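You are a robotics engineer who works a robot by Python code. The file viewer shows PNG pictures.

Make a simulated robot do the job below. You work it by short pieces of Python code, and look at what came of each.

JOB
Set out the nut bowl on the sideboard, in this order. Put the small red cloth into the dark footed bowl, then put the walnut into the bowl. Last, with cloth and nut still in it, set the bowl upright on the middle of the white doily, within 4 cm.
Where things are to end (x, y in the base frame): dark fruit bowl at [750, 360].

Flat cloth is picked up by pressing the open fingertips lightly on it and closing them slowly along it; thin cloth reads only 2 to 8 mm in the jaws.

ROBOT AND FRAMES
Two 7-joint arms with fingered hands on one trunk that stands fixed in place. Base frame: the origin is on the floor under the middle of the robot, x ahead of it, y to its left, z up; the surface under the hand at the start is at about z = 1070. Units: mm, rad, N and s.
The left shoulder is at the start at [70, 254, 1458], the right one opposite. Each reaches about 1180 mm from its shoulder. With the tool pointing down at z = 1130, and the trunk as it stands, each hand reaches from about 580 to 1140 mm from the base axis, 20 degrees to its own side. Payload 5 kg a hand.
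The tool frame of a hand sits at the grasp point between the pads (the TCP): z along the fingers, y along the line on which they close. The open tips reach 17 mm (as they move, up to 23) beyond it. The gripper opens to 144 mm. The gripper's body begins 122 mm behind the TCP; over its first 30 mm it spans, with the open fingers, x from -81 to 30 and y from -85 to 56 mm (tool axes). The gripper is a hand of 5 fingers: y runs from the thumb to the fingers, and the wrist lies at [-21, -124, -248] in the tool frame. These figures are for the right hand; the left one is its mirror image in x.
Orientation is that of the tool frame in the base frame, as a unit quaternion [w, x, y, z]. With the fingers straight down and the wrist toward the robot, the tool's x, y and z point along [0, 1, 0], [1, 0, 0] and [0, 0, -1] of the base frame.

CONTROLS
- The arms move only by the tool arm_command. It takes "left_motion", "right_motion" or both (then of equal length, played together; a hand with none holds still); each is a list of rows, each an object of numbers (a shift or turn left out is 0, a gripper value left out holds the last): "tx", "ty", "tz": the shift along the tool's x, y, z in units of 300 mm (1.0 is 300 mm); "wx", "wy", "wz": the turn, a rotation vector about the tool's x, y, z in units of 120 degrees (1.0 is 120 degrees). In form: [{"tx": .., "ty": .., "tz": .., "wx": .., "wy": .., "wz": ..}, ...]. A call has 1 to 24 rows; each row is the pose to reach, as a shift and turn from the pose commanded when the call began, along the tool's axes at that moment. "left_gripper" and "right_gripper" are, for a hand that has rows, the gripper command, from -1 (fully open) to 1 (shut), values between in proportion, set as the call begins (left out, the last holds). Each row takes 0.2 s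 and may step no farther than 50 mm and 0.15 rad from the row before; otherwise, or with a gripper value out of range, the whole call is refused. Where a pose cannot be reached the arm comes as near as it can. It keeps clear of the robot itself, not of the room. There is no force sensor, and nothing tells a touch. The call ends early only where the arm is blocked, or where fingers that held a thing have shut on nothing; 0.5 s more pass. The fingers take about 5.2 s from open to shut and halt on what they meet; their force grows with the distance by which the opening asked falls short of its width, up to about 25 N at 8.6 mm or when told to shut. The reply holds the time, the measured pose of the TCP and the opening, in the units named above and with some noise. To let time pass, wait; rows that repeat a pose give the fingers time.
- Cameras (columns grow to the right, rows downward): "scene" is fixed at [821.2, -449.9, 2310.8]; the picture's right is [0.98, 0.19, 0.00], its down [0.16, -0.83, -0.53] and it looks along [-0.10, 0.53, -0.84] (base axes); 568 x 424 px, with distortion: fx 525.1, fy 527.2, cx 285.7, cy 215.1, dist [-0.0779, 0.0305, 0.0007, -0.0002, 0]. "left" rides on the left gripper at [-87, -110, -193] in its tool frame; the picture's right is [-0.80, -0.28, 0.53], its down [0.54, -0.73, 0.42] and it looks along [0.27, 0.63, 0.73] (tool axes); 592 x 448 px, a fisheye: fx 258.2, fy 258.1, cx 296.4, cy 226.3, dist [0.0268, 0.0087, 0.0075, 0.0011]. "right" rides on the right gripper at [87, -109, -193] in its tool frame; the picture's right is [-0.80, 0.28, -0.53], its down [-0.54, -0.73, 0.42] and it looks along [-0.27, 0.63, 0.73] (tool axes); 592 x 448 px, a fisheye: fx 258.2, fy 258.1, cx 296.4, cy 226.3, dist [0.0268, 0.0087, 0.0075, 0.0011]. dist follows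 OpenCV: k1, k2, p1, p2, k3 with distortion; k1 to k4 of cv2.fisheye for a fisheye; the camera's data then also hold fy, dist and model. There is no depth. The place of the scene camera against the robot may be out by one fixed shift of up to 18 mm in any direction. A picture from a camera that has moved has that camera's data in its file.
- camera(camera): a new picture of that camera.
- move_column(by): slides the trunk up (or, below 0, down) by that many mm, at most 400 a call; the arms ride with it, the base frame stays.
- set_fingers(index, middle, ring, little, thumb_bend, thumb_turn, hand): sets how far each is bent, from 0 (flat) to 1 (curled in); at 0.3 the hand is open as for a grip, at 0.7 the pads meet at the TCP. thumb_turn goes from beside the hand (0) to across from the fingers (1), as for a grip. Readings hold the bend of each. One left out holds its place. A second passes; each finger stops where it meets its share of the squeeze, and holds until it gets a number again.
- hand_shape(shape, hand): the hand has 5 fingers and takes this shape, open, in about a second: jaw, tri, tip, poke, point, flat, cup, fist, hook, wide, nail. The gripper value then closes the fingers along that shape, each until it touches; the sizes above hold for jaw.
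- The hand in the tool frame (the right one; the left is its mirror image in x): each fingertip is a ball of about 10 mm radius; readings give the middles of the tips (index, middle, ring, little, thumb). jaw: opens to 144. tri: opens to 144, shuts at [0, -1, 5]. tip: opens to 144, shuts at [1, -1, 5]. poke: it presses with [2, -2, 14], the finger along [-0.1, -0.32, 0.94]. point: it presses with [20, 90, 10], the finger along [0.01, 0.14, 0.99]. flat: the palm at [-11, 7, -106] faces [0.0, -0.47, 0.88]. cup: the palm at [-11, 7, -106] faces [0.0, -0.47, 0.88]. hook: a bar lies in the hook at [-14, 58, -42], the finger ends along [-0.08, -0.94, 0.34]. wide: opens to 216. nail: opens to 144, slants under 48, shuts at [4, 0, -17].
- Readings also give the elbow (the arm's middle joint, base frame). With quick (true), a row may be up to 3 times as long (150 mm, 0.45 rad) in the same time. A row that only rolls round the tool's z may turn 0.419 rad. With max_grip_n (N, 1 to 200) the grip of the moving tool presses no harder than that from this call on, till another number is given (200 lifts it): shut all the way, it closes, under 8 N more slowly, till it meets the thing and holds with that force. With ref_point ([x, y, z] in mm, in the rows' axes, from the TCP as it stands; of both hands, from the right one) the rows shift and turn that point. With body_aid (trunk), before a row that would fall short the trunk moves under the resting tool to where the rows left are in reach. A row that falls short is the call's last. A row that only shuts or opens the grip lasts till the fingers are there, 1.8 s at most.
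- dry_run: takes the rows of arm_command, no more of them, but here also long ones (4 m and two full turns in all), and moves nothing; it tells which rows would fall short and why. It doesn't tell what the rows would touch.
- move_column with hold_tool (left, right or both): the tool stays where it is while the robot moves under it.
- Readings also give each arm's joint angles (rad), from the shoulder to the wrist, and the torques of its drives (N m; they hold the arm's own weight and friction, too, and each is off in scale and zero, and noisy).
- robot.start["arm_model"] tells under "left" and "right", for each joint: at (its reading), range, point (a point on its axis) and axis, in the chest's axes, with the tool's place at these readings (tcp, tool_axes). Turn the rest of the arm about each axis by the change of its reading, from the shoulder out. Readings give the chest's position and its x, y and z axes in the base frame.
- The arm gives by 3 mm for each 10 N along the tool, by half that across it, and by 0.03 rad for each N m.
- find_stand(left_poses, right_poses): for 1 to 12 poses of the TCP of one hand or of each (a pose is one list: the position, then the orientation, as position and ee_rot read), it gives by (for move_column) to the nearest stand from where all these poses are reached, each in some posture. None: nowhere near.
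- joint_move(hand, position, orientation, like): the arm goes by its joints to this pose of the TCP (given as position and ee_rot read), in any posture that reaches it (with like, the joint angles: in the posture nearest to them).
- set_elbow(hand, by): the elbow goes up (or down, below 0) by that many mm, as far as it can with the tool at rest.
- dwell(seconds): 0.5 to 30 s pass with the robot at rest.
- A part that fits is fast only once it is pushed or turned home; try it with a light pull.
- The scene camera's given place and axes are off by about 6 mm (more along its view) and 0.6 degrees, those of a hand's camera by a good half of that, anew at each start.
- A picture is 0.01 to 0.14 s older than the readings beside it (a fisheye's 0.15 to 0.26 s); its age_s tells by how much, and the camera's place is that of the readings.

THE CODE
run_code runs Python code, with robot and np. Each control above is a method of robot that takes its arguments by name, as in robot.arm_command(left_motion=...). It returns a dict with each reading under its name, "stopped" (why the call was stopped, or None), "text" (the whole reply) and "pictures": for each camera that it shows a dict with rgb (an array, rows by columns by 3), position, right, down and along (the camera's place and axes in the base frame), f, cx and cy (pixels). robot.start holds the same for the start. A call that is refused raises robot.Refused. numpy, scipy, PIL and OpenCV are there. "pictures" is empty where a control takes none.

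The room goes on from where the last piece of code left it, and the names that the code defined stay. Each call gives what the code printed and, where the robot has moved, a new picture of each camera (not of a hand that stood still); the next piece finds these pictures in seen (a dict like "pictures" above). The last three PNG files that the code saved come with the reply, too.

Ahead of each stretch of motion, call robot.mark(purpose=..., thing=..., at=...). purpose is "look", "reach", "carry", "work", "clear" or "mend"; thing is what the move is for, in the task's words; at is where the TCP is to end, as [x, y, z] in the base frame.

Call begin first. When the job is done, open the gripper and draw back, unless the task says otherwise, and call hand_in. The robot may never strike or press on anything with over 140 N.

Request:
begin()

```text
The code runs in /workdir/runs/start0.
clock: 0.0
left_position: [681.6, 437.2, 1469.9]
left_ee_rot: [-0.001, 0.707, 0.707, -0.001]
left_gripper_width: 143.6
left_shape: jaw
left_bend: [0.3, 0.3, 0.3, 0.3, 0.3, 0.97]
left_fingertips: [[-9.3, 80.4, 4.6], [16.5, 82.1, 6.3], [37.5, 82.8, -0.3], [61.7, 80.4, -26.9], [0.3, -83.5, 3.4]]
left_joint angles: [1.189, 0.965, -0.377, 1.899, 1.134, -1.941, 0.52]
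left_joint torques: [32.45, 10.05, 11.99, 3.25, -0.68, 2.47, -0.34]
left_elbow: [337.3, 630.9, 1383.1]
right_position: [641.5, -67.3, 1432.1]
right_ee_rot: [-0.001, 0.707, 0.707, -0.001]
right_gripper_width: 143.7
right_shape: jaw
right_bend: [0.3, 0.3, 0.3, 0.3, 0.3, 0.97]
right_fingertips: [[8.8, 81.0, 5.3], [-15.6, 81.7, 6.4], [-39.0, 82.8, 0.4], [-62.0, 79.8, -26.4], [0.3, -82.0, 3.0]]
right_joint angles: [1.806, 0.632, -1.295, 2.077, -1.854, 1.747, -1.768]
right_joint torques: [36.67, -2.23, 16.61, -5.2, -2.2, -0.27, 0.16]
right_elbow: [454.3, -505.0, 1558.6]
trunk travel left (down, up): [-555.0, 385.0]
chest position: [7.1, 2.5, 1457.0]
chest axes: [[1.0, -0.0002, -0.0055], [0.0002, 1.0, -0.0013], [0.0055, 0.0013, 1.0]]
at 0 s; pictures: scene, right, left
```

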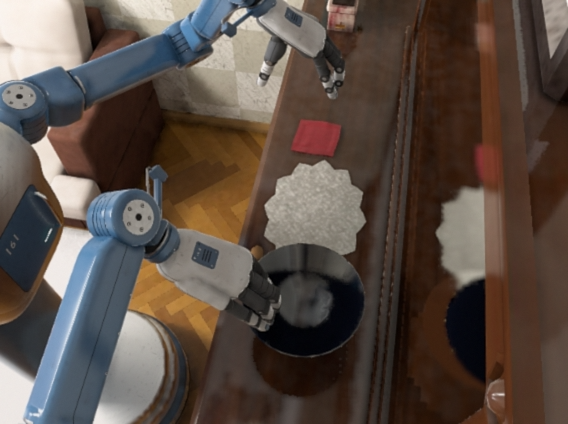

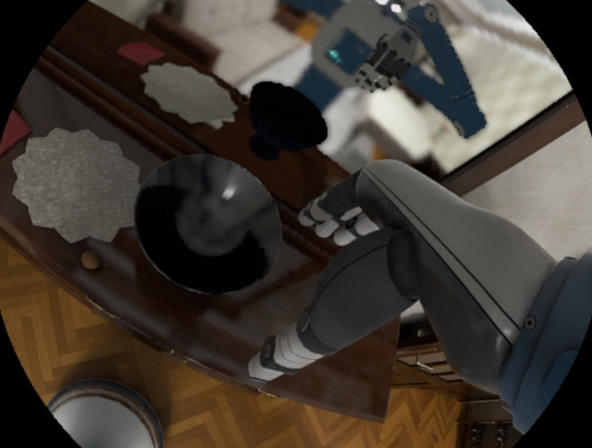

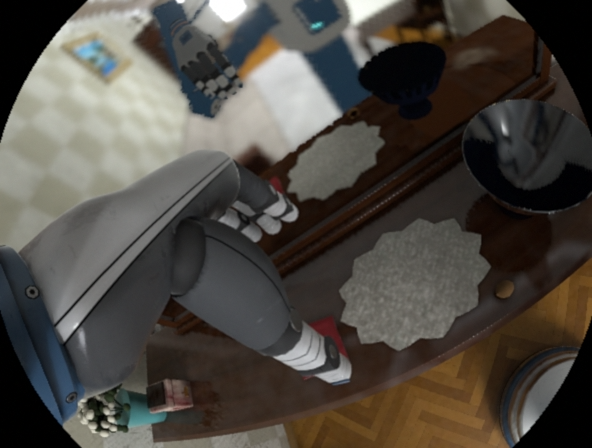

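```python
import cv2, json
from PIL import Image
S=robot.start
print(S.keys())
for k,p in S['pictures'].items():
    print(k,{a:(b if a!='rgb' else b.shape) for a,b in p.items()})
    Image.fromarray(p['rgb']).resize((p['rgb'].shape[1]*2,p['rgb'].shape[0]*2),Image.LANCZOS).save(f's_{k}.png')
print(json.dumps(S['arm_model']))
```

```text
dict_keys(['stopped', 'text', 'clock', 'left_position', 'left_ee_rot', 'left_gripper_width', 'left_shape', 'left_bend', 'left_fingertips', 'left_joint angles', 'left_joint torques', 'left_elbow', 'right_position', 'right_ee_rot', 'right_gripper_width', 'right_shape', 'right_bend', 'right_fingertips', 'right_joint angles', 'right_joint torques', 'right_elbow', 'trunk travel left (down, up)', 'chest position', 'chest axes', 'pictures', 'arm_model'])
scene {'position': array([ 821.2, -449.9, 2310.8]), 'right': array([0.9823, 0.1871, 0.    ]), 'down': array([ 0.1581, -0.83  , -0.5349]), 'along': array([-0.1001,  0.5255, -0.8449]), 'f': 525.1, 'cx': 285.7, 'cy': 215.1, 'fy': 527.2, 'dist': array([-0.0779,  0.0305,  0.0007, -0.0002,  0.    ]), 'model': 'radial', 'age_s': 0.047, 'rgb': (424, 568, 3)}
right {'position': array([ 530.9,   19.8, 1624.9]), 'right': array([ 0.2841, -0.7965,  0.5337]), 'down': array([-0.7268, -0.5419, -0.4219]), 'along': array([ 0.6252, -0.2681, -0.7329]), 'f': 258.2, 'cx': 296.4, 'cy': 226.3, 'fy': 258.1, 'dist': array([0.0268, 0.0087, 0.0075, 0.0011]), 'model': 'fisheye', 'age_s': 0.183, 'rgb': (448, 592, 3)}
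left {'position': array([ 574.2,  350.5, 1662.5]), 'right': array([-0.2849, -0.7959, -0.5341]), 'down': array([-0.7268,  0.5426, -0.4209]), 'along': array([ 0.625 ,  0.2683, -0.7331]), 'f': 258.2, 'cx': 296.4, 'cy': 226.3, 'fy': 258.1, 'dist': array([0.0268, 0.0087, 0.0075, 0.0011]), 'model': 'fisheye', 'age_s': 0.216, 'rgb': (448, 592, 3)}
{"left": {"at": [1.18787, 0.96499, -0.37769, 1.89822, 1.13429, -1.94098, 0.51976], "range": [[-1.15192, 2.96706], [-0.40143, 2.56563], [-2.56563, 2.56563], [0.03491, 2.51327], [-2.86234, 2.86234], [-2.00713, 2.00713], [-3.00197, 3.00197]], "point": [[62.0, 169.7, 1.0], [62.0, 251.8, 1.1], [136.3, 367.2, -28.2], [331.6, 629.2, -70.1], [414.5, 590.0, 39.2], [538.2, 453.7, 268.1], [571.7, 453.8, 224.5]], "axis": [[0.0, -1.0, -0.0013], [0.3686, -0.0012, 0.9296], [-0.5293, -0.8224, 0.2087], [0.5744, -0.5284, -0.6252], [-0.4211, 0.4642, -0.7792], [-0.3933, -0.8676, -0.3043], [-0.6096, -0.0017, 0.7927]], "slides": [false, false, false, false, false, false, false], "tcp": [664.9, 432.9, 21.0], "tool_axes": [[-0.0005, 1.0, 0.0018], [1.0, 0.0004, 0.0098], [0.0098, 0.0018, -1.0]]}, "right": {"at": [1.80659, 0.63163, -1.29486, 2.07677, -1.85337, 1.74725, -1.76732], "range": [[-1.15192, 2.96706], [-0.40143, 2.56563], [-2.56563, 2.56563], [0.03491, 2.51327], [-2.86234, 2.86234], [-2.00713, 2.00713], [-3.00197, 3.00197]], "point": [[62.0, -173.7, 0.6], [62.0, -255.7, 0.4], [172.0, -338.6, 27.4], [445.8, -504.8, 104.4], [484.6, -376.4, 152.8], [498.0, -92.9, 228.6], [531.6, -92.8, 185.0]], "axis": [[0.0, -1.0, -0.0013], [0.2389, 0.0013, -0.971], [0.7837, -0.5907, 0.1921], [-0.3861, -0.221, 0.8956], [0.0458, 0.9651, 0.2579], [-0.7772, 0.1967, -0.5978], [0.6098, 0.001, -0.7925]], "slides": [false, false, false, false, false, false, false], "tcp": [624.8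, -71.2, -18.3], "tool_axes": [[0.0005, 1.0, 0.0016], [0.9999, -0.0005, 0.0101], [0.0101, 0.0016, -0.9999]]}}
at 0 s; pictures: s_scene.png, s_right.png, s_left.png
```

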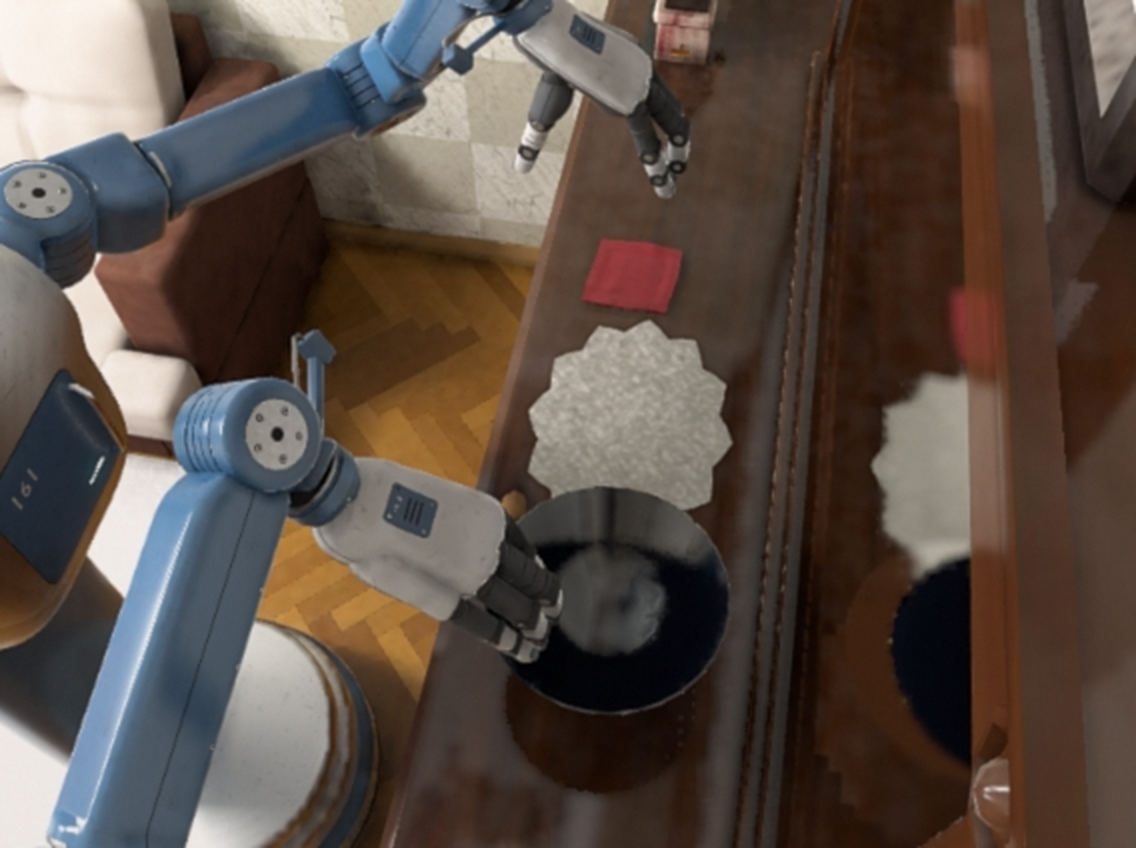

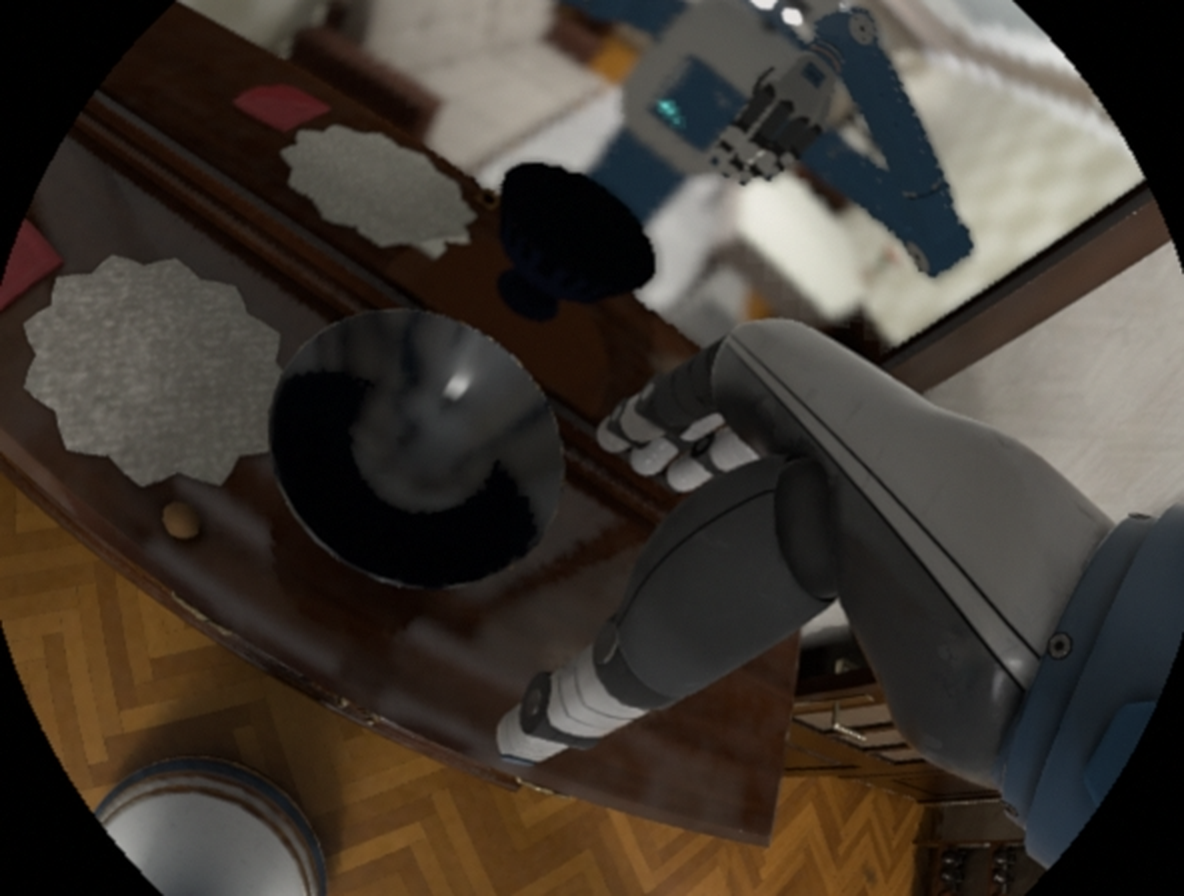

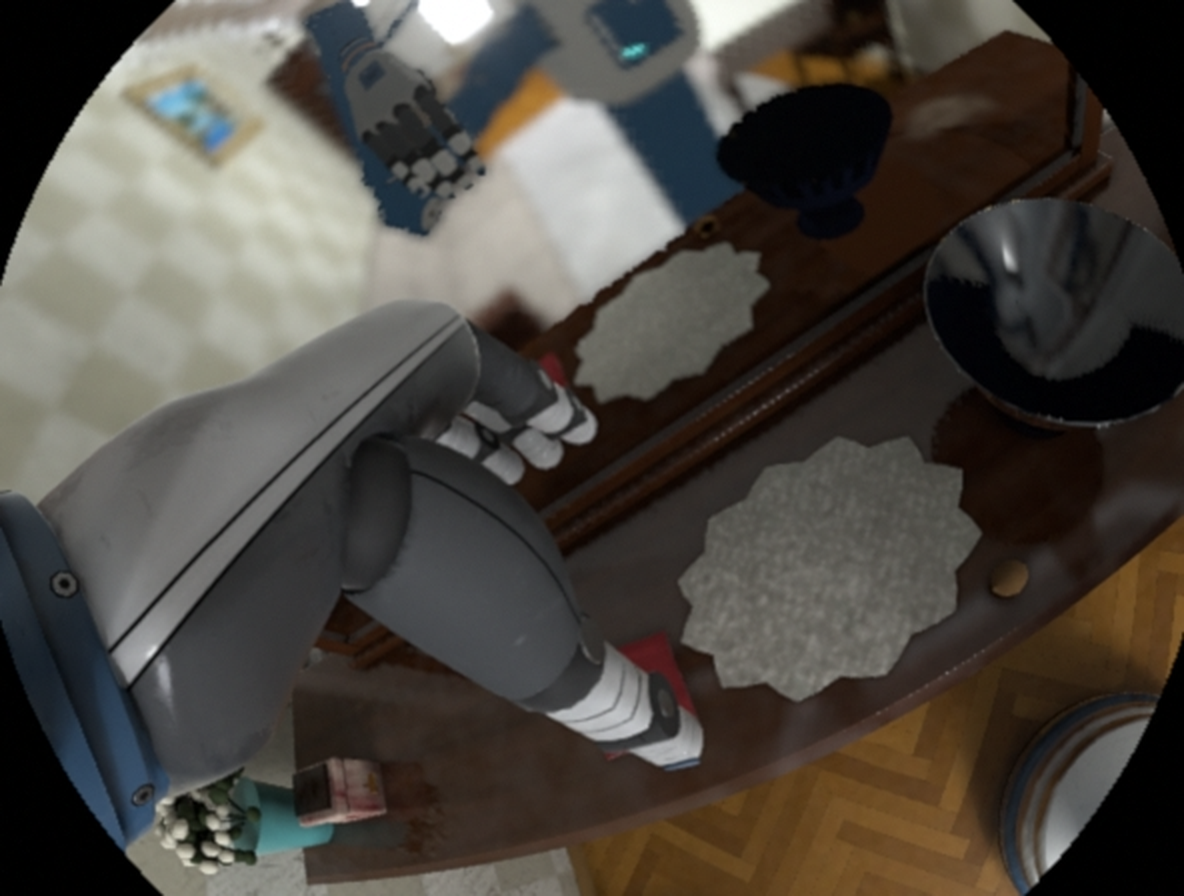

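```python
from scipy.spatial.transform import Rotation as Rot, Slerp
from scipy.optimize import least_squares
def Kof(p): return np.array([[p['f'],0,p['cx']],[0,p['fy'],p['cy']],[0,0,1.]])
def Rof(p): return np.array([p['right'],p['down'],p['along']],float)
def proj(p,X):
    X=np.atleast_2d(np.array(X,float)); c=(X-p['position'])@Rof(p).T
    d=p['dist']
    if p['model']=='fisheye':
        r=np.hypot(c[:,0],c[:,1])+1e-9; th=np.arctan2(r,c[:,2])
        td=th*(1+d[0]*th**2+d[1]*th**4+d[2]*th**6+d[3]*th**8)
        x=c[:,0]/r*td;y=c[:,1]/r*td
    else:
        a=c[:,0]/c[:,2];b=c[:,1]/c[:,2];r2=a*a+b*b;k=1+d[0]*r2+d[1]*r2**2+d[4]*r2**3
        x=a*k+2*d[2]*a*b+d[3]*(r2+2*a*a);y=b*k+d[2]*(r2+2*b*b)+2*d[3]*a*b
    return np.c_[x*p['f']+p['cx'],y*p['fy']+p['cy']]
def ray(p,uv):
    uv=np.array(uv,float).reshape(-1,1,2)
    if p['model']=='fisheye': n=cv2.fisheye.undistortPoints(uv,Kof(p),np.array(p['dist'],float))
    else: n=cv2.undistortPoints(uv,Kof(p),np.array(p['dist'],float))
    n=n.reshape(-1,2); d=np.c_[n,np.ones(len(n))]@Rof(p)
    return d/np.linalg.norm(d,axis=1)[:,None]
def onz(p,uv,z):
    d=ray(p,uv); t=(z-p['position'][2])/d[:,2]
    return p['position']+d*t[:,None]
def tri(obs):
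    A=np.zeros((3,3));b=np.zeros(3)
    for p,uv in obs:
        d=ray(p,uv)[0];M=np.eye(3)-np.outer(d,d);A+=M;b+=M@p['position']
    X=np.linalg.solve(A,b)
    return X,[float(np.linalg.norm(np.cross(X-p['position'],ray(p,uv)[0]))) for p,uv in obs]
def ortho(p,z,x0,x1,y0,y1,s=1.0,grid=50,gain=1.0):
    # up=+x, left=+y
    xs=np.arange(x1,x0,-1/s);ys=np.arange(y1,y0,-1/s)
    Y,X=np.meshgrid(ys,xs)
    uv=proj(p,np.c_[X.ravel(),Y.ravel(),np.full(X.size,z)]).astype(np.float32)
    im=cv2.remap(p['rgb'],uv[:,0].reshape(X.shape),uv[:,1].reshape(X.shape),cv2.INTER_CUBIC)
    im=(255*(im/255.)**(1/gain)).astype(np.uint8).copy()
    if grid:
        ov=im.copy()
        for x in range(int(np.ceil(x0/grid)*grid),int(x1),grid):
            r=int((x1-x)*s);cv2.line(ov,(0,r),(im.shape[1],r),(0,255,255),1)
        for y in range(int(np.ceil(y0/grid)*grid),int(y1),grid):
            c=int((y1-y)*s);cv2.line(ov,(c,0),(c,im.shape[0]),(0,255,255),1)
        im=cv2.addWeighted(im,.75,ov,.25,0)
        for x in range(int(np.ceil(x0/grid)*grid),int(x1),grid):
            cv2.putText(im,str(x),(0,int((x1-x)*s)),0,.4,(255,255,0),1)
        for y in range(int(np.ceil(y0/grid)*grid),int(y1),grid):
            cv2.putText(im,str(y),(int((y1-y)*s),12),0,.4,(255,255,0),1)
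    return im
def crop(p,u0,v0,u1,v1,s=6,gain=1.0,pts=None):
    im=cv2.resize(p['rgb'][v0:v1,u0:u1],None,fx=s,fy=s,interpolation=cv2.INTER_CUBIC)
    im=(255*(im/255.)**(1/gain)).astype(np.uint8).copy()
    if pts is not None:
        for u,v in pts:
            cv2.circle(im,(int((u-u0+.5)*s),int((v-v0+.5)*s)),2,(0,255,0),-1)
    return im
def save(im,n): Image.fromarray(im).save(n)
np.set_printoptions(precision=1,suppress=True,linewidth=150)
P0=S['pictures']
for k in P0: save(ortho(P0[k],1070,520,1050,-250,900,1.0,gain=1.4),f'o_{k}.png')
print(tri([(P0['scene'],(257,251)),(P0['right'],(90,260)),(P0['left'],(504.5,289))]))
print(tri([(P0['right'],(90,260)),(P0['left'],(504.5,289))]))
```

```text
(array([ 620.1,  194.3, 1080.7]), [3.720067908601362, 4.725439181505267, 2.536769802572726])
(array([ 618.3,  195.7, 1091.6]), [1.2351466302114107, 1.2351466302113419])
at 0 s; pictures: o_scene.png, o_right.png, o_left.png
```

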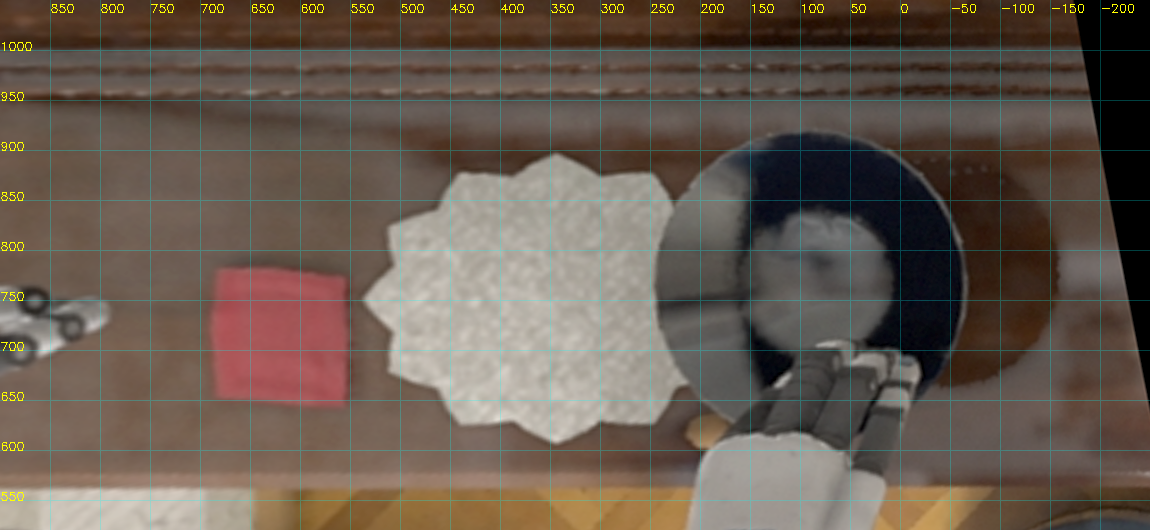

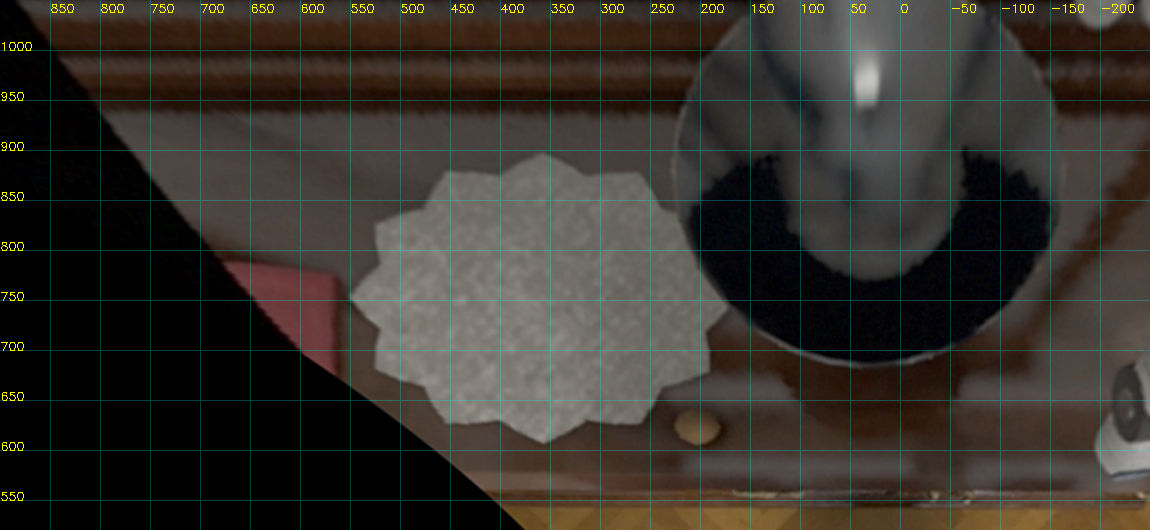

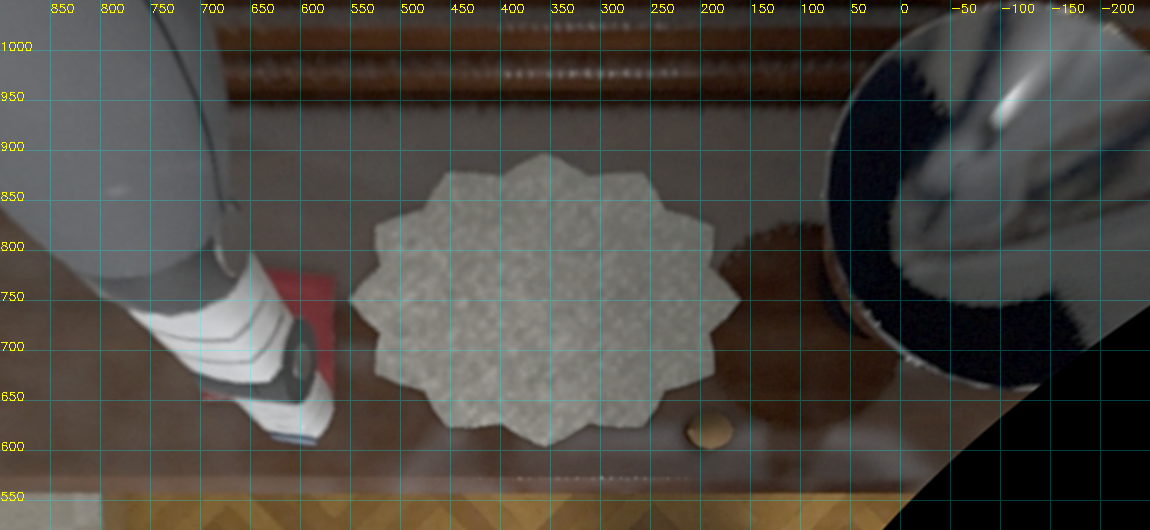

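```python
SC_OFF=np.array([0,12.5,0])
def fixs(p):
    q=dict(p);q['position']=np.array(p['position'])+SC_OFF;return q
rimR=np.array([(270,430),(283,375),(320,333),(360,313),(400,308),(450,318),(500,347),(540,390),(563,440),(563,485),(545,535),(500,573),(440,588),(380,579),(330,552),(290,505)])/2-.25
rimL=np.array([(924,290),(935,248),(975,212),(1030,198),(1090,204),(1150,227),(1180,392),(1140,415),(1090,427),(1030,417),(980,388),(940,340)])/2-.25
rimS=np.array([(600,486),(660,496),(705,532),(729,590),(718,650),(680,694),(620,714),(560,705),(515,673),(550,499)])/2-.25
def res(x,use):
    r=[]
    for p,uv in use:
        X=onz(p,uv,x[2]); r+=list(np.hypot(X[:,0]-x[0],X[:,1]-x[1])-x[3])
    return r
U=[(P0['right'],rimR),(P0['left'],rimL),(fixs(P0['scene']),rimS)]
for use in (U,U[:2]):
    f=least_squares(res,[770,30,1230,130],args=(use,));print(f.x,np.std(f.fun))
save(crop(P0['left'],340,25,470,135,8,2.2),'a.png')
save(crop(P0['right'],225,65,345,175,8,2.2),'b.png')
save(crop(P0['right'],60,135,300,310,4,1.8),'c.png')
```

```text
[ 769.9   25.2 1248.3  134.3] 2.5387127582650417
[ 766.8   26.5 1252.3  132.9] 2.4253926517027065
at 0 s; pictures: a.png, b.png, c.png
```

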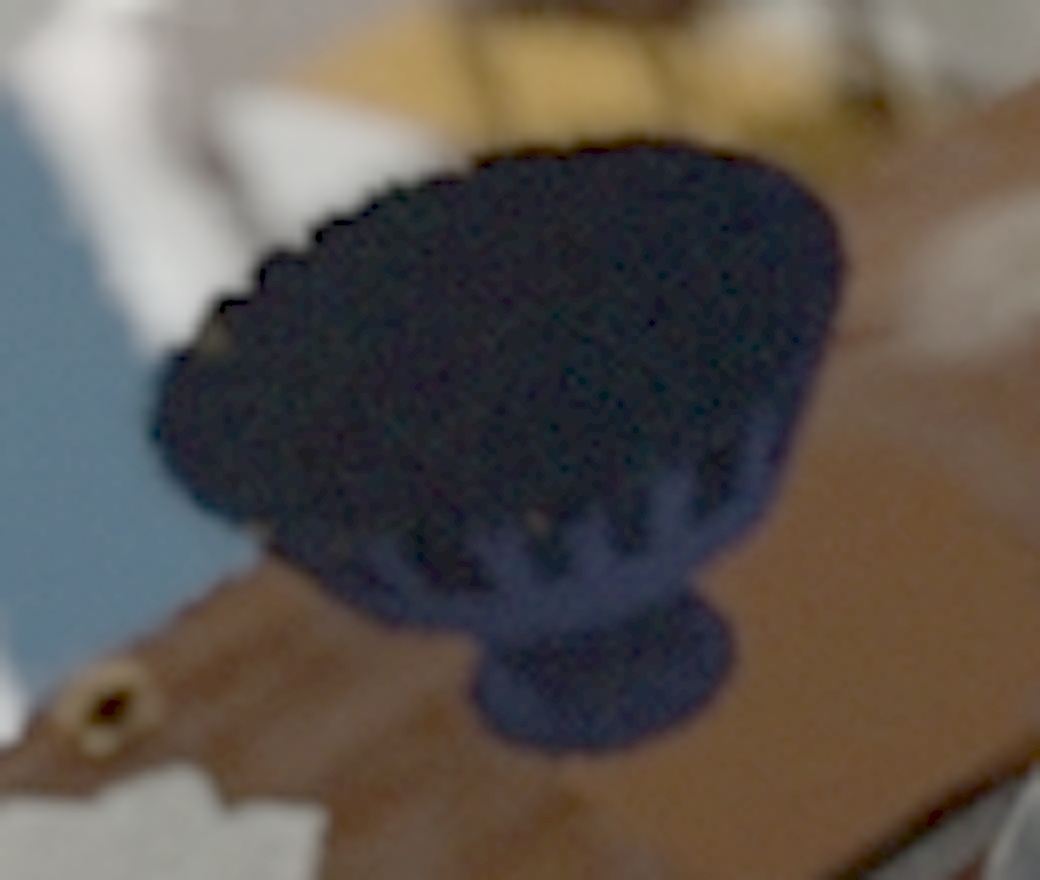

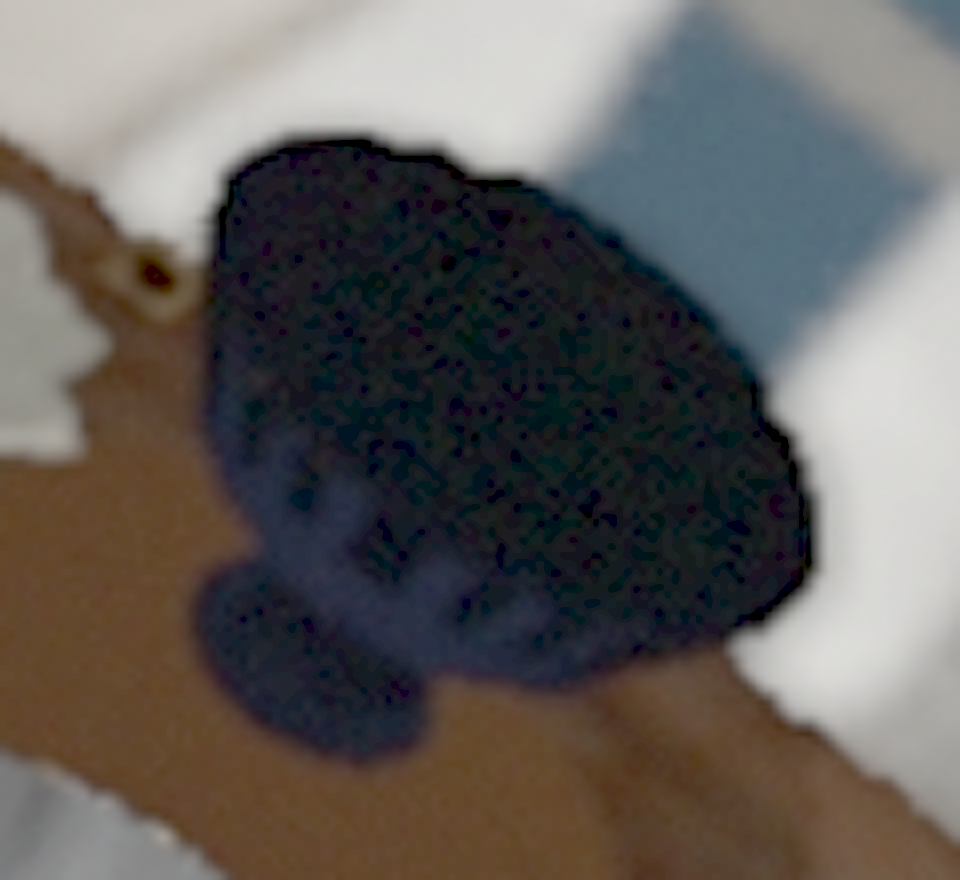

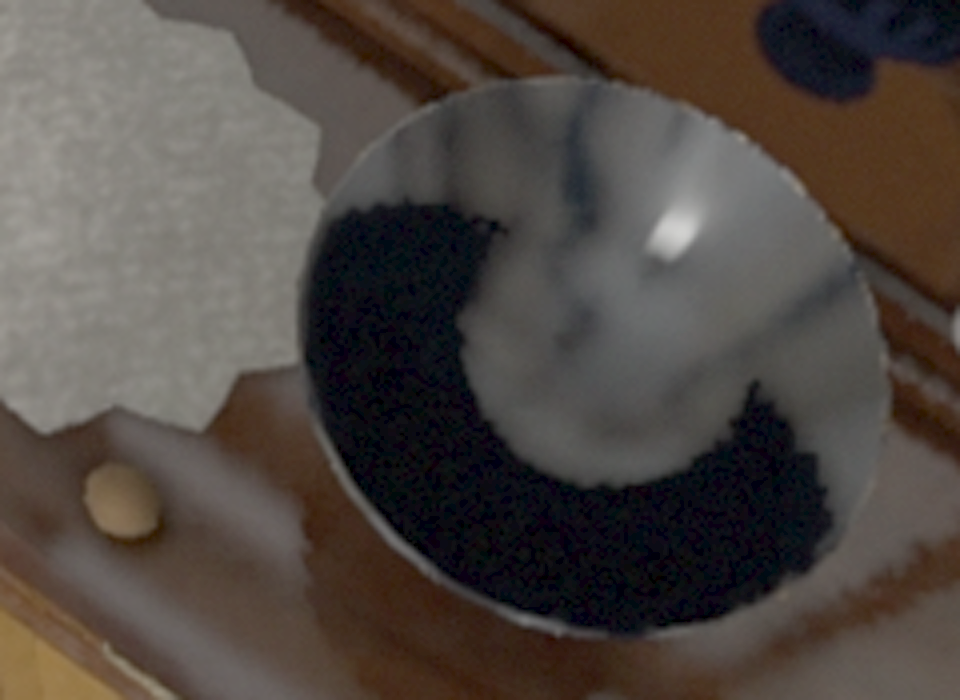

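```python
save(np.vstack([ortho(P0[k],1070,880,1500,-250,900,0.9,gain=1.8) for k in ('left','right')]),'a.png')
print(tri([(P0['right'],(225+155/8,65+275/8)),(P0['left'],(340+107/8,25+705/8))]))
def plane_view(p,O,ex,ez,w,h0,h1,s=2.5,gain=2.0):
    a=np.arange(-w,w,1/s);b=np.arange(h1,h0,-1/s);A,B=np.meshgrid(a,b)
    X=np.array(O)+A.ravel()[:,None]*ex+B.ravel()[:,None]*ez
    uv=proj(p,X).astype(np.float32)
    im=cv2.remap(p['rgb'],uv[:,0].reshape(A.shape),uv[:,1].reshape(A.shape),cv2.INTER_CUBIC)
    return (255*(im/255.)**(1/gain)).astype(np.uint8).copy()
```

```text
(array([1365.4,  194. , 1080.8]), [1.1236910213702156, 1.1236910213701945])
at 0 s; pictures: a.png
```

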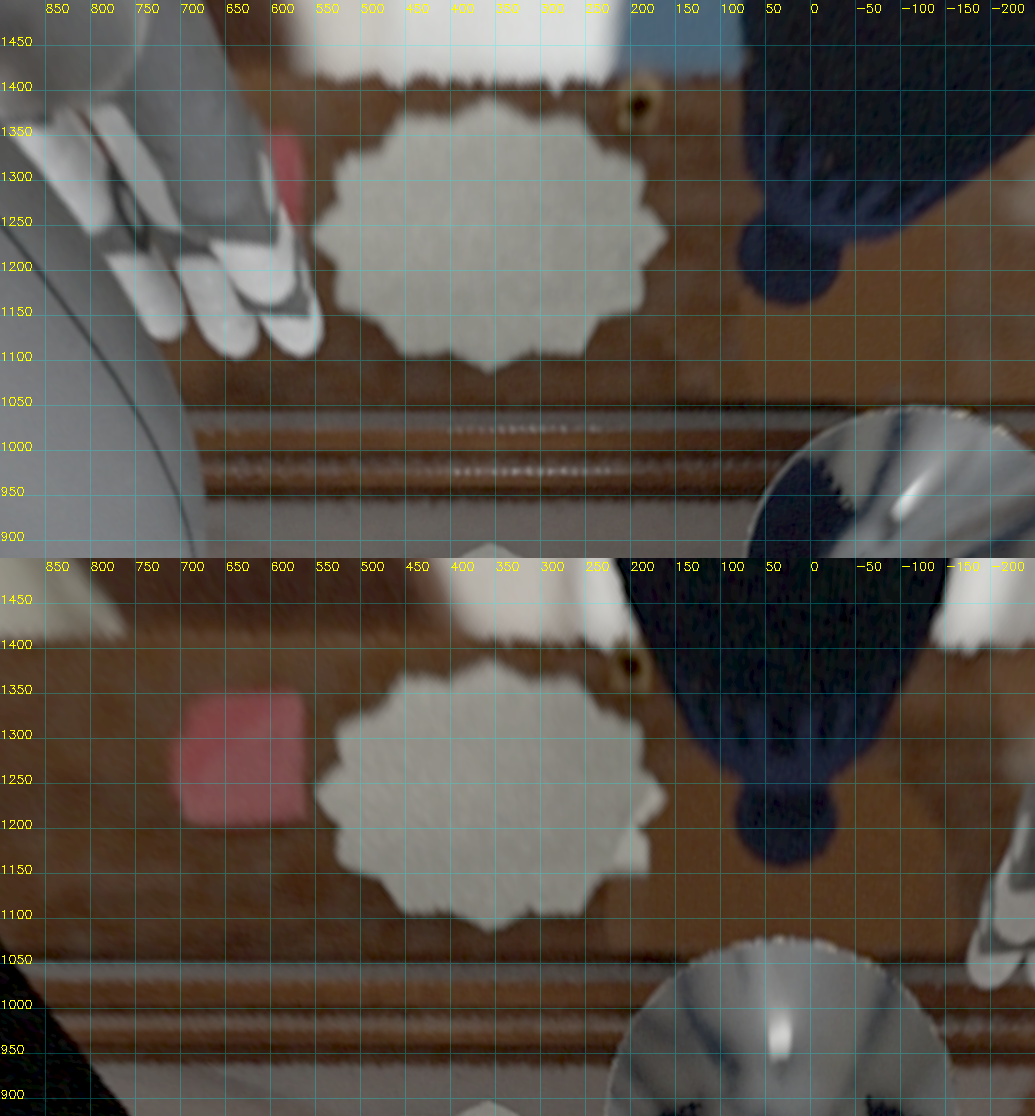

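```python
from matplotlib.path import Path
```

```text
Traceback (most recent call last):
  File "code5", line 2, in <module>
    from matplotlib.path import Path
ModuleNotFoundError: No module named 'matplotlib'
at 0 s; pictures: none, as the robot has not moved
```

```python
silL=np.array([(150,410),(165,360),(215,310),(270,260),(330,222),(410,180),(500,152),(640,138),(740,152),(810,190),(848,255),(838,330),(805,420),(780,500),(745,540),(692,578),(720,615),(738,660),(715,705),(650,745),(580,757),(510,742),(470,695),(478,638),(400,628),(330,592),(262,535),(195,503),(160,460)])/8+[340-.5,25-.5]
silR=np.array([(225,185),(270,143),(350,135),(440,155),(540,185),(620,235),(720,325),(790,430),(815,530),(808,585),(760,625),(700,648),(630,668),(560,690),(490,682),(430,680),(432,720),(400,755),(350,768),(270,735),(215,675),(192,610),(210,570),(260,548),(222,480),(205,420),(210,300)])/8+[225-.5,65-.5]
th=np.linspace(0,2*np.pi,90)
for z in range(1070,1275,10):
    out=[]
    for p,s,c in ((P0['left'],silL,(1219,24)),(P0['right'],silR,(1215,27))):
        best=0
        for r in range(5,160):
            uv=proj(p,np.c_[c[0]+r*np.cos(th),c[1]+r*np.sin(th),np.full(90,z)])
            if min(cv2.pointPolygonTest(s.astype(np.float32),(float(u),float(v)),True) for u,v in uv)>-0.7: best=r
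            else: break
        out.append(best)
    print(z,out)
```

```text
1070 [55, 56]
1080 [54, 51]
1090 [50, 47]
1100 [47, 47]
1110 [49, 49]
1120 [53, 54]
1130 [61, 61]
1140 [69, 70]
1150 [78, 80]
1160 [88, 90]
1170 [97, 98]
1180 [103, 103]
1190 [107, 108]
1200 [111, 112]
1210 [114, 116]
1220 [119, 120]
1230 [125, 123]
1240 [131, 127]
1250 [118, 117]
1260 [99, 99]
1270 [79, 78]
at 0 s; pictures: none, as the robot has not moved
```

```python
from scipy.interpolate import CubicSpline, PchipInterpolator
RD=np.array([[0,1,0],[1,0,0],[0,0,-1.]]).T
def q2R(q): return Rot.from_quat([q[1],q[2],q[3],q[0]]).as_matrix()
def R2q(R):
    q=Rot.from_matrix(R).as_quat();return [float(q[3]),float(q[0]),float(q[1]),float(q[2])]
def ori(yaw=0,tilt=0,roll=0):
    # yaw about base z; tilt>0 swings the fingers' direction toward tool +y
    return Rot.from_euler('z',yaw,degrees=True).as_matrix()@RD@Rot.from_euler('x',-tilt,degrees=True).as_matrix()@Rot.from_euler('y',roll,degrees=True).as_matrix()
CMD={h:(np.array(S[h+'_position'],float),RD.copy()) for h in ('left','right')}
def torows(h,poses,base=None):
    p0,R0=base or CMD[h];rows=[]
    for p,R in poses:
        t=R0.T@(np.array(p,float)-p0)/300;w=Rot.from_matrix(R0.T@R).as_rotvec()/np.radians(120)
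        rows.append(dict(zip(('tx','ty','tz','wx','wy','wz'),map(float,[*t,*w]))))
    return rows
def path(h,wps,n=None,vmax=42,wmax=.125,base=None):
    p0,R0=base or CMD[h]
    V=np.array([[*p0,0,0,0]]+[[*p,*Rot.from_matrix(R@R0.T).as_rotvec()] for p,R in wps])
    cost=lambda V:np.maximum(np.linalg.norm(np.diff(V[:,:3],axis=0),axis=1)/vmax,np.linalg.norm(np.diff(V[:,3:],axis=0),axis=1)/wmax)+1e-6
    s=np.r_[0,np.cumsum(cost(V))]
    D=PchipInterpolator(s,V)(np.linspace(0,s[-1],600));s=np.r_[0,np.cumsum(cost(D))]
    if n is None: n=min(24,max(2,int(np.ceil(s[-1]+2))))
    k=np.arange(n);v=np.minimum(np.minimum((k+1)/3,(n-k)/3),1);u=np.cumsum(v)/v.sum()*s[-1]
    W=np.c_[[np.interp(u,s,D[:,i]) for i in range(6)]].T
    return [(w[:3],Rot.from_rotvec(w[3:]).as_matrix()@R0) for w in W]
def g(w): return float(np.clip(1-2*w/144,-1,1))
LOG=[]
def show(r,hs=('left','right')):
    print('t',r['clock'],'stopped',r['stopped'],'chest',r['chest position'])
    for h in hs:
        e=np.degrees(Rot.from_matrix(q2R(r[h+'_ee_rot'])@CMD[h][1].T).as_rotvec())
        print(h,r[h+'_position'],'err',np.array(r[h+'_position'])-CMD[h][0],'rot',e,'w',r[h+'_gripper_width'],'\n  tips',r[h+'_fingertips'],'bend',r[h+'_bend'],'\n  q',r[h+'_joint angles'],'tau',r[h+'_joint torques'],'elb',r[h+'_elbow'])
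def go(left=None,right=None,**kw):
    a={}
    if left: a['left_motion']=torows('left',left)
    if right: a['right_motion']=torows('right',right)
    r=robot.arm_command(**a,**kw)
    for h,ps in (('left',left),('right',right)):
        if ps: CMD[h]=(np.array(ps[-1][0],float),ps[-1][1])
    LOG.append(r);show(r,[h for h,ps in (('left',left),('right',right)) if ps])
    if r['stopped']: print(r['text'])
    return r
def dry(left=None,right=None):
    a={}
    if left: a['left_motion']=torows('left',left)
    if right: a['right_motion']=torows('right',right)
    r=robot.dry_run(**a);print(r['text']);return r
L=[((715,625,1160),ori(0)),((715,625,1088),ori(0)),((715,600,1250),ori(-10)),((750,250,1360),ori(-70)),((770,50,1320),ori(-90)),((770,40,1240),ori(-90)),((750,100,1310),ori(-70)),((618,196,1280),ori(-10)),((618,196,1092),ori(0)),((618,196,1280),ori(-10)),((760,60,1290),ori(-90)),((768,30,1200),ori(-90)),((768,160,1290),ori(-90,24)),((768,146,1220),ori(-90,24)),((750,480,1260),ori(-90,24))]
dry(left=L)
dry(right=[((768,-130,1300),ori(90,24)),((768,-94,1220),ori(90,24))])
dry(left=[((768,182,1300),ori(-90,24)),((768,146,1220),ori(-90,24)),((768,146,1260),ori(-90,24)),((750,480,1260),ori(-90,24)),((750,480,1220),ori(-90,24))],
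    right=[((768,-130,1300),ori(90,24)),((768,-94,1220),ori(90,24)),((768,-94,1260),ori(90,24)),((750,240,1260),ori(90,24)),((750,240,1220),ori(90,24))])
c=robot.camera(camera='scene');print(c.keys());print(c['text'])
```

```text
every row is in reach
left fingertips at the last pose, as now bent (base frame): [[739.0, 402.0, 1289.0], [764.0, 401.0, 1289.0], [787.0, 402.0, 1295.0], [809.0, 416.0, 1318.0], [748.0, 553.0, 1224.0]]
right hand would fall short: row 1, 2 (row 1: joint 7 at its end (1 is at the shoulder); short by 81.0 mm and 0.681 rad; another posture of the arm reaches the last pose; with body_aid the robot looks for a place from which the rows are in reach)
right fingertips at the last pose, as now bent (base frame): [[757.0, -20.0, 1249.0], [782.0, -18.0, 1249.0], [805.0, -20.0, 1254.0], [827.0, -33.0, 1277.0], [766.0, -170.0, 1184.0]]
right hand would fall short: row 1, 2, 3, 4, 5 (row 1: joint 7 at its end (1 is at the shoulder); short by 81.0 mm and 0.681 rad; another posture of the arm reaches the last pose; with body_aid the robot looks for a place from which the rows are in reach)
left fingertips at the last pose, as now bent (base frame): [[739.0, 402.0, 1249.0], [764.0, 401.0, 1249.0], [787.0, 402.0, 1255.0], [809.0, 416.0, 1278.0], [748.0, 553.0, 1184.0]]
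right fingertips at the last pose, as now bent (base frame): [[739.0, 314.0, 1249.0], [764.0, 316.0, 1248.0], [787.0, 314.0, 1254.0], [809.0, 301.0, 1277.0], [748.0, 164.0, 1184.0]]
dict_keys(['stopped', 'text', 'taken', 'pictures'])
taken
at 0 s; pictures: scene
```

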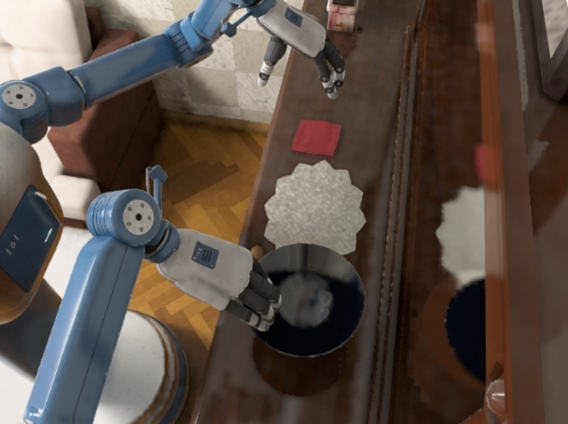

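```python
AM=S['arm_model']
CH=(np.array(S['chest position']),np.array(S['chest axes']).T)
def fk(h,q,ch=None,full=False):
    m=AM[h];ch=ch or CH
    R=np.eye(3);t=np.zeros(3);pts=[]
    for i in range(7):
        a=np.array(m['axis'][i]);a=a/np.linalg.norm(a);p=np.array(m['point'][i])
        pts.append(ch[0]+ch[1]@(R@p+t))
        Ri=cv2.Rodrigues(a*(q[i]-m['at'][i]))[0]
        t=R@(p-Ri@p)+t;R=R@Ri
    P=ch[0]+ch[1]@(R@np.array(m['tcp'])+t);RR=ch[1]@R@np.array(m['tool_axes']).T
    return (P,RR,np.array(pts)) if full else (P,RR)
def ik(h,p,R,q0,ch=None,reg=1.0):
    rg=np.array(AM[h]['range']);q0=np.clip(q0,rg[:,0]+.051,rg[:,1]-.051)
    def f(q):
        P,RR=fk(h,q,ch);return np.r_[P-p,300*Rot.from_matrix(RR@R.T).as_rotvec(),reg*(q-q0)]
    s=least_squares(f,q0,bounds=(rg[:,0]+.05,rg[:,1]-.05),max_nfev=60);return s.x,np.linalg.norm(s.fun[:6])
for h in ('left','right'): print(fk(h,S[h+'_joint angles'],full=True))
def rimpose(c,ang,thumb_out=True,r=120,z=1220,tilt=24,back=0):
    a=np.radians(ang);p=np.array([c[0]+r*np.cos(a),c[1]+r*np.sin(a),z])
    R=ori(ang+180,tilt) if thumb_out else ori(ang,-tilt)
    return p-R[:,2]*back,R
B0=(768,26);B1=(751,358)
for ang,to in ((-100,1),(-110,1),(-120,1),(-135,1),(-150,1),(-90,0),(-60,0),(-45,0)):
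  for tilt in (24,10):
    print(ang,to,tilt,end=': ')
    r=robot.dry_run(right_motion=torows('right',[rimpose(B0,ang,to,tilt=tilt,back=90),rimpose(B0,ang,to,tilt=tilt),rimpose(B1,ang,to,z=1260,tilt=tilt),rimpose(B1,ang,to,tilt=tilt),rimpose(B1,ang,to,tilt=tilt,back=100)]));print(r['text'].split('\n')[0][:150])
rng=np.random.default_rng(0);rg=np.array(AM['right']['range'])
for i in range(14):
    q,e=ik('right',*rimpose(B0,-90,1,back=90),rng.uniform(rg[:,0],rg[:,1]))
    if e<2: print(np.round(q,2).tolist(),fk('right',q,full=True)[2][3])
```

```text
(array([ 672.1,  435.2, 1474.8]), array([[-0.,  1.,  0.],
       [ 1.,  0.,  0.],
       [ 0.,  0., -1.]]), array([[  69.1,  172.2, 1457.4],
       [  69.2,  254.3, 1457.4],
       [ 143.4,  369.6, 1427.7],
       [ 338.5,  631.6, 1384.6],
       [ 421.8,  592.4, 1493.6],
       [ 546.2,  456.4, 1722.3],
       [ 579.5,  456.4, 1678.6]]))
(array([ 631.9,  -69. , 1435. ]), array([[ 0.,  1.,  0.],
       [ 1., -0., -0.],
       [-0.,  0., -1.]]), array([[  69.1, -171.2, 1457.5],
       [  69.1, -253.2, 1457.4],
       [ 179.2, -336.1, 1483.8],
       [ 453.3, -502.4, 1559.4],
       [ 492.5, -373.9, 1607.3],
       [ 506.5,  -90.3, 1682.7],
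       [ 539.8,  -90.3, 1638.9]]))
-100 1 24: right hand would fall short: row 1, 2, 3, 4, 5 (row 1: joint 7 at its end (1 is at the shoulder); short by 59.0 mm and 0.489 rad; another posture of t
-100 1 10: right hand would fall short: row 1, 2, 3, 4, 5 (row 1: joint 7 at its end (1 is at the shoulder); short by 53.0 mm and 0.454 rad; another posture of t
-110 1 24: right hand would fall short: row 1, 2, 3 (row 1: joint 7 at its end (1 is at the shoulder); short by 36.0 mm and 0.297 rad; another posture of the arm
-110 1 10: right hand would fall short: row 1, 2, 3 (row 1: joint 7 at its end (1 is at the shoulder); short by 32.0 mm and 0.262 rad; another posture of the arm
-120 1 24: right hand would fall short: row 1, 2 (row 1: joint 7 at its end (1 is at the shoulder); short by 12.0 mm and 0.087 rad; another posture of the arm re
-120 1 10: right hand would fall short: row 1, 2 (row 1: joint 7 at its end (1 is at the shoulder); short by 10.0 mm and 0.07 rad; another posture of the arm rea
-135 1 24: every row is in reach
-135 1 10: every row is in reach
-150 1 24: every row is in reach
-150 1 10: every row is in reach
-90 0 24: every row is in reach
-90 0 10: every row is in reach
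-60 0 24: every row is in reach
-60 0 10: right hand would fall short: row 3, 4, 5 (row 3: joint 2 at its end (1 is at the shoulder); short by 4.0 mm and 0.0 rad; the last pose is in reach wit
-45 0 24: right hand would fall short: row 3, 4, 5 (row 3: joint 2 at its end (1 is at the shoulder); short by 13.0 mm and 0.0 rad; no clear posture reaches the
-45 0 10: right hand would fall short: row 3, 4, 5 (row 3: joint 2 at its end (1 is at the shoulder); short by 15.0 mm and 0.0 rad; no clear posture reaches the
[2.14, 0.59, -2.52, 1.43, 0.28, 0.97, 1.34] [ 421.1 -497.  1649.3]
[2.14, -0.3, 2.52, 1.43, -1.54, -1.77, -2.36] [ 466.3 -136.4 1678.2]
[2.14, -0.3, 2.52, 1.43, -1.54, -1.77, -2.36] [ 466.3 -136.4 1678.2]
[-1.1, 2.46, 0.84, 1.43, 0.05, 0.95, 1.5] [ 418.4 -528.  1608.1]
[2.14, -0.3, 2.52, 1.43, 1.61, 1.77, 0.78] [ 466.3 -136.3 1678.2]
[1.04, 0.56, -0.57, 1.43, 1.85, -1.49, -0.89] [ 433.2 -487.3 1276.6]
[1.59, 0.81, -1.56, 1.43, -0.6, 1.05, 1.93] [ 417.4 -567.4 1465.6]
[2.14, -0.3, 2.52, 1.43, 1.61, 1.77, 0.78] [ 466.3 -136.2 1678.2]
[1.0, 0.5, -0.47, 1.43, -1.37, 1.56, 2.27] [ 436.5 -465.1 1257. ]
at 0 s; pictures: scene
```

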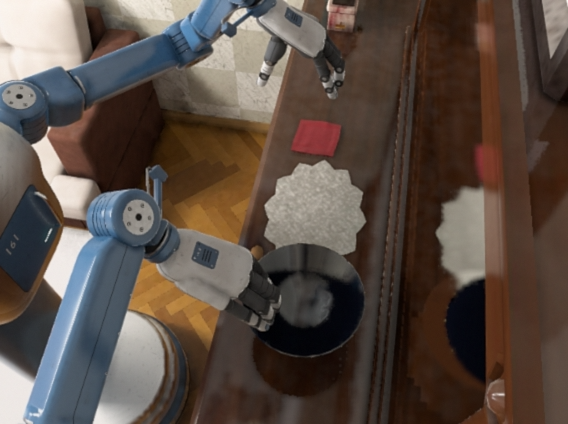

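```python
robot.mark(purpose='reach',thing='small red cloth',at=[715,625,1092])
r=go(left=path('left',[((713,612,1230),ori(0)),((715,625,1112),ori(0))],n=14),left_gripper=g(74))
```

```text
t 3.9 stopped None chest [7.0, 1.1, 1456.9]
left [711.7, 622.7, 1113.4] err [-3.3 -2.3  1.4] rot [-0.1  0.1  0. ] w 74.1 
  tips [[-8.0, 46.3, 5.7], [14.8, 47.3, 5.9], [38.5, 48.7, 0.0], [59.5, 50.8, -17.2], [-0.1, -47.2, 3.4]] bend [0.5, 0.49, 0.49, 0.49, 0.49, 1.0] 
  q [0.424, 1.326, -0.417, 1.7, 1.19, -0.986, 0.269] tau [25.25, 32.42, 19.17, 5.05, -0.24, 2.52, -0.37] elb [151.2, 703.2, 1355.7]
at 4 s; pictures: scene, left
```

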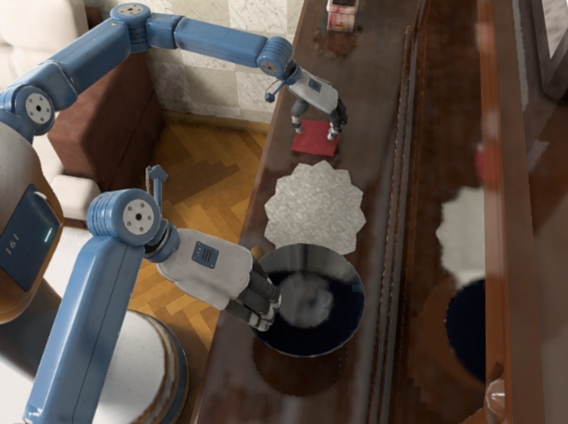

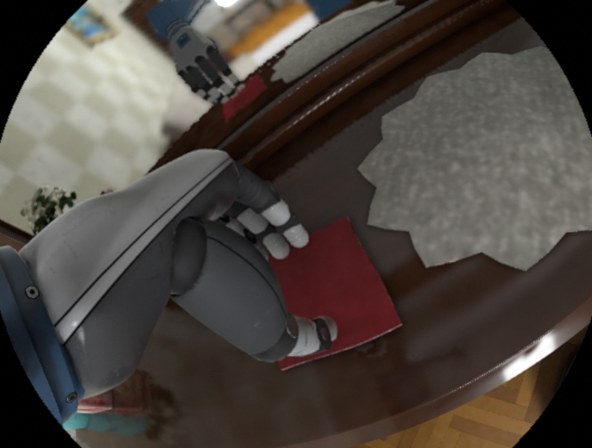

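```python
P1=dict(seen)
save(np.hstack([ortho(p,1070,580,920,400,760,2,gain=1.4) for p in (P1['left'],P0['left'])]),'a.png')
save(crop(P1['left'],240,130,460,390,4,1.4),'b.png')
print(P1['left']['position'])
for a,b,c in (((358,168),(339.3,291),(55.5,127.5)),((426,267.5),(360,343),(11.8,193)),((368,224.5),(340.7,319.5),(11.5,161.5)),((402,324),(332.5,316),None),((280,370),(303,379),None)):
    print(tri([(P1['left'],a),(P0['left'],b)]+([(P0['right'],c)] if c else [])), onz(P1['left'],a,1072))
print(onz(P1['left'],(348,216),1072))
```

```text
[ 603.3  536.7 1306. ]
(array([ 820.8,  520.3, 1075. ]), [1.1366831366769112, 2.2963174034394194, 1.503992011550588]) [[ 825.   519.5 1072. ]]
(array([ 674.4,  524. , 1009. ]), [21.869407137827192, 24.100064661067485, 37.671133490829064]) [[ 676.3  520.5 1072. ]]
(array([ 723.6,  540.4, 1078.7]), [19.07921295217228, 25.225693513698438, 43.816197789493685]) [[ 749.4  546.5 1072. ]]
(array([ 648.4,  508.5, 1302.4]), [52.72232238044487, 52.72232238044482]) [[ 642.6  563.8 1072. ]]
(array([ 652.6,  701.1, 1067.1]), [0.29065433099601895, 0.29065433099614796]) [[ 651.7  697.4 1072. ]]
[[ 773.1  560.5 1072. ]]
at 4 s; pictures: a.png, b.png
```

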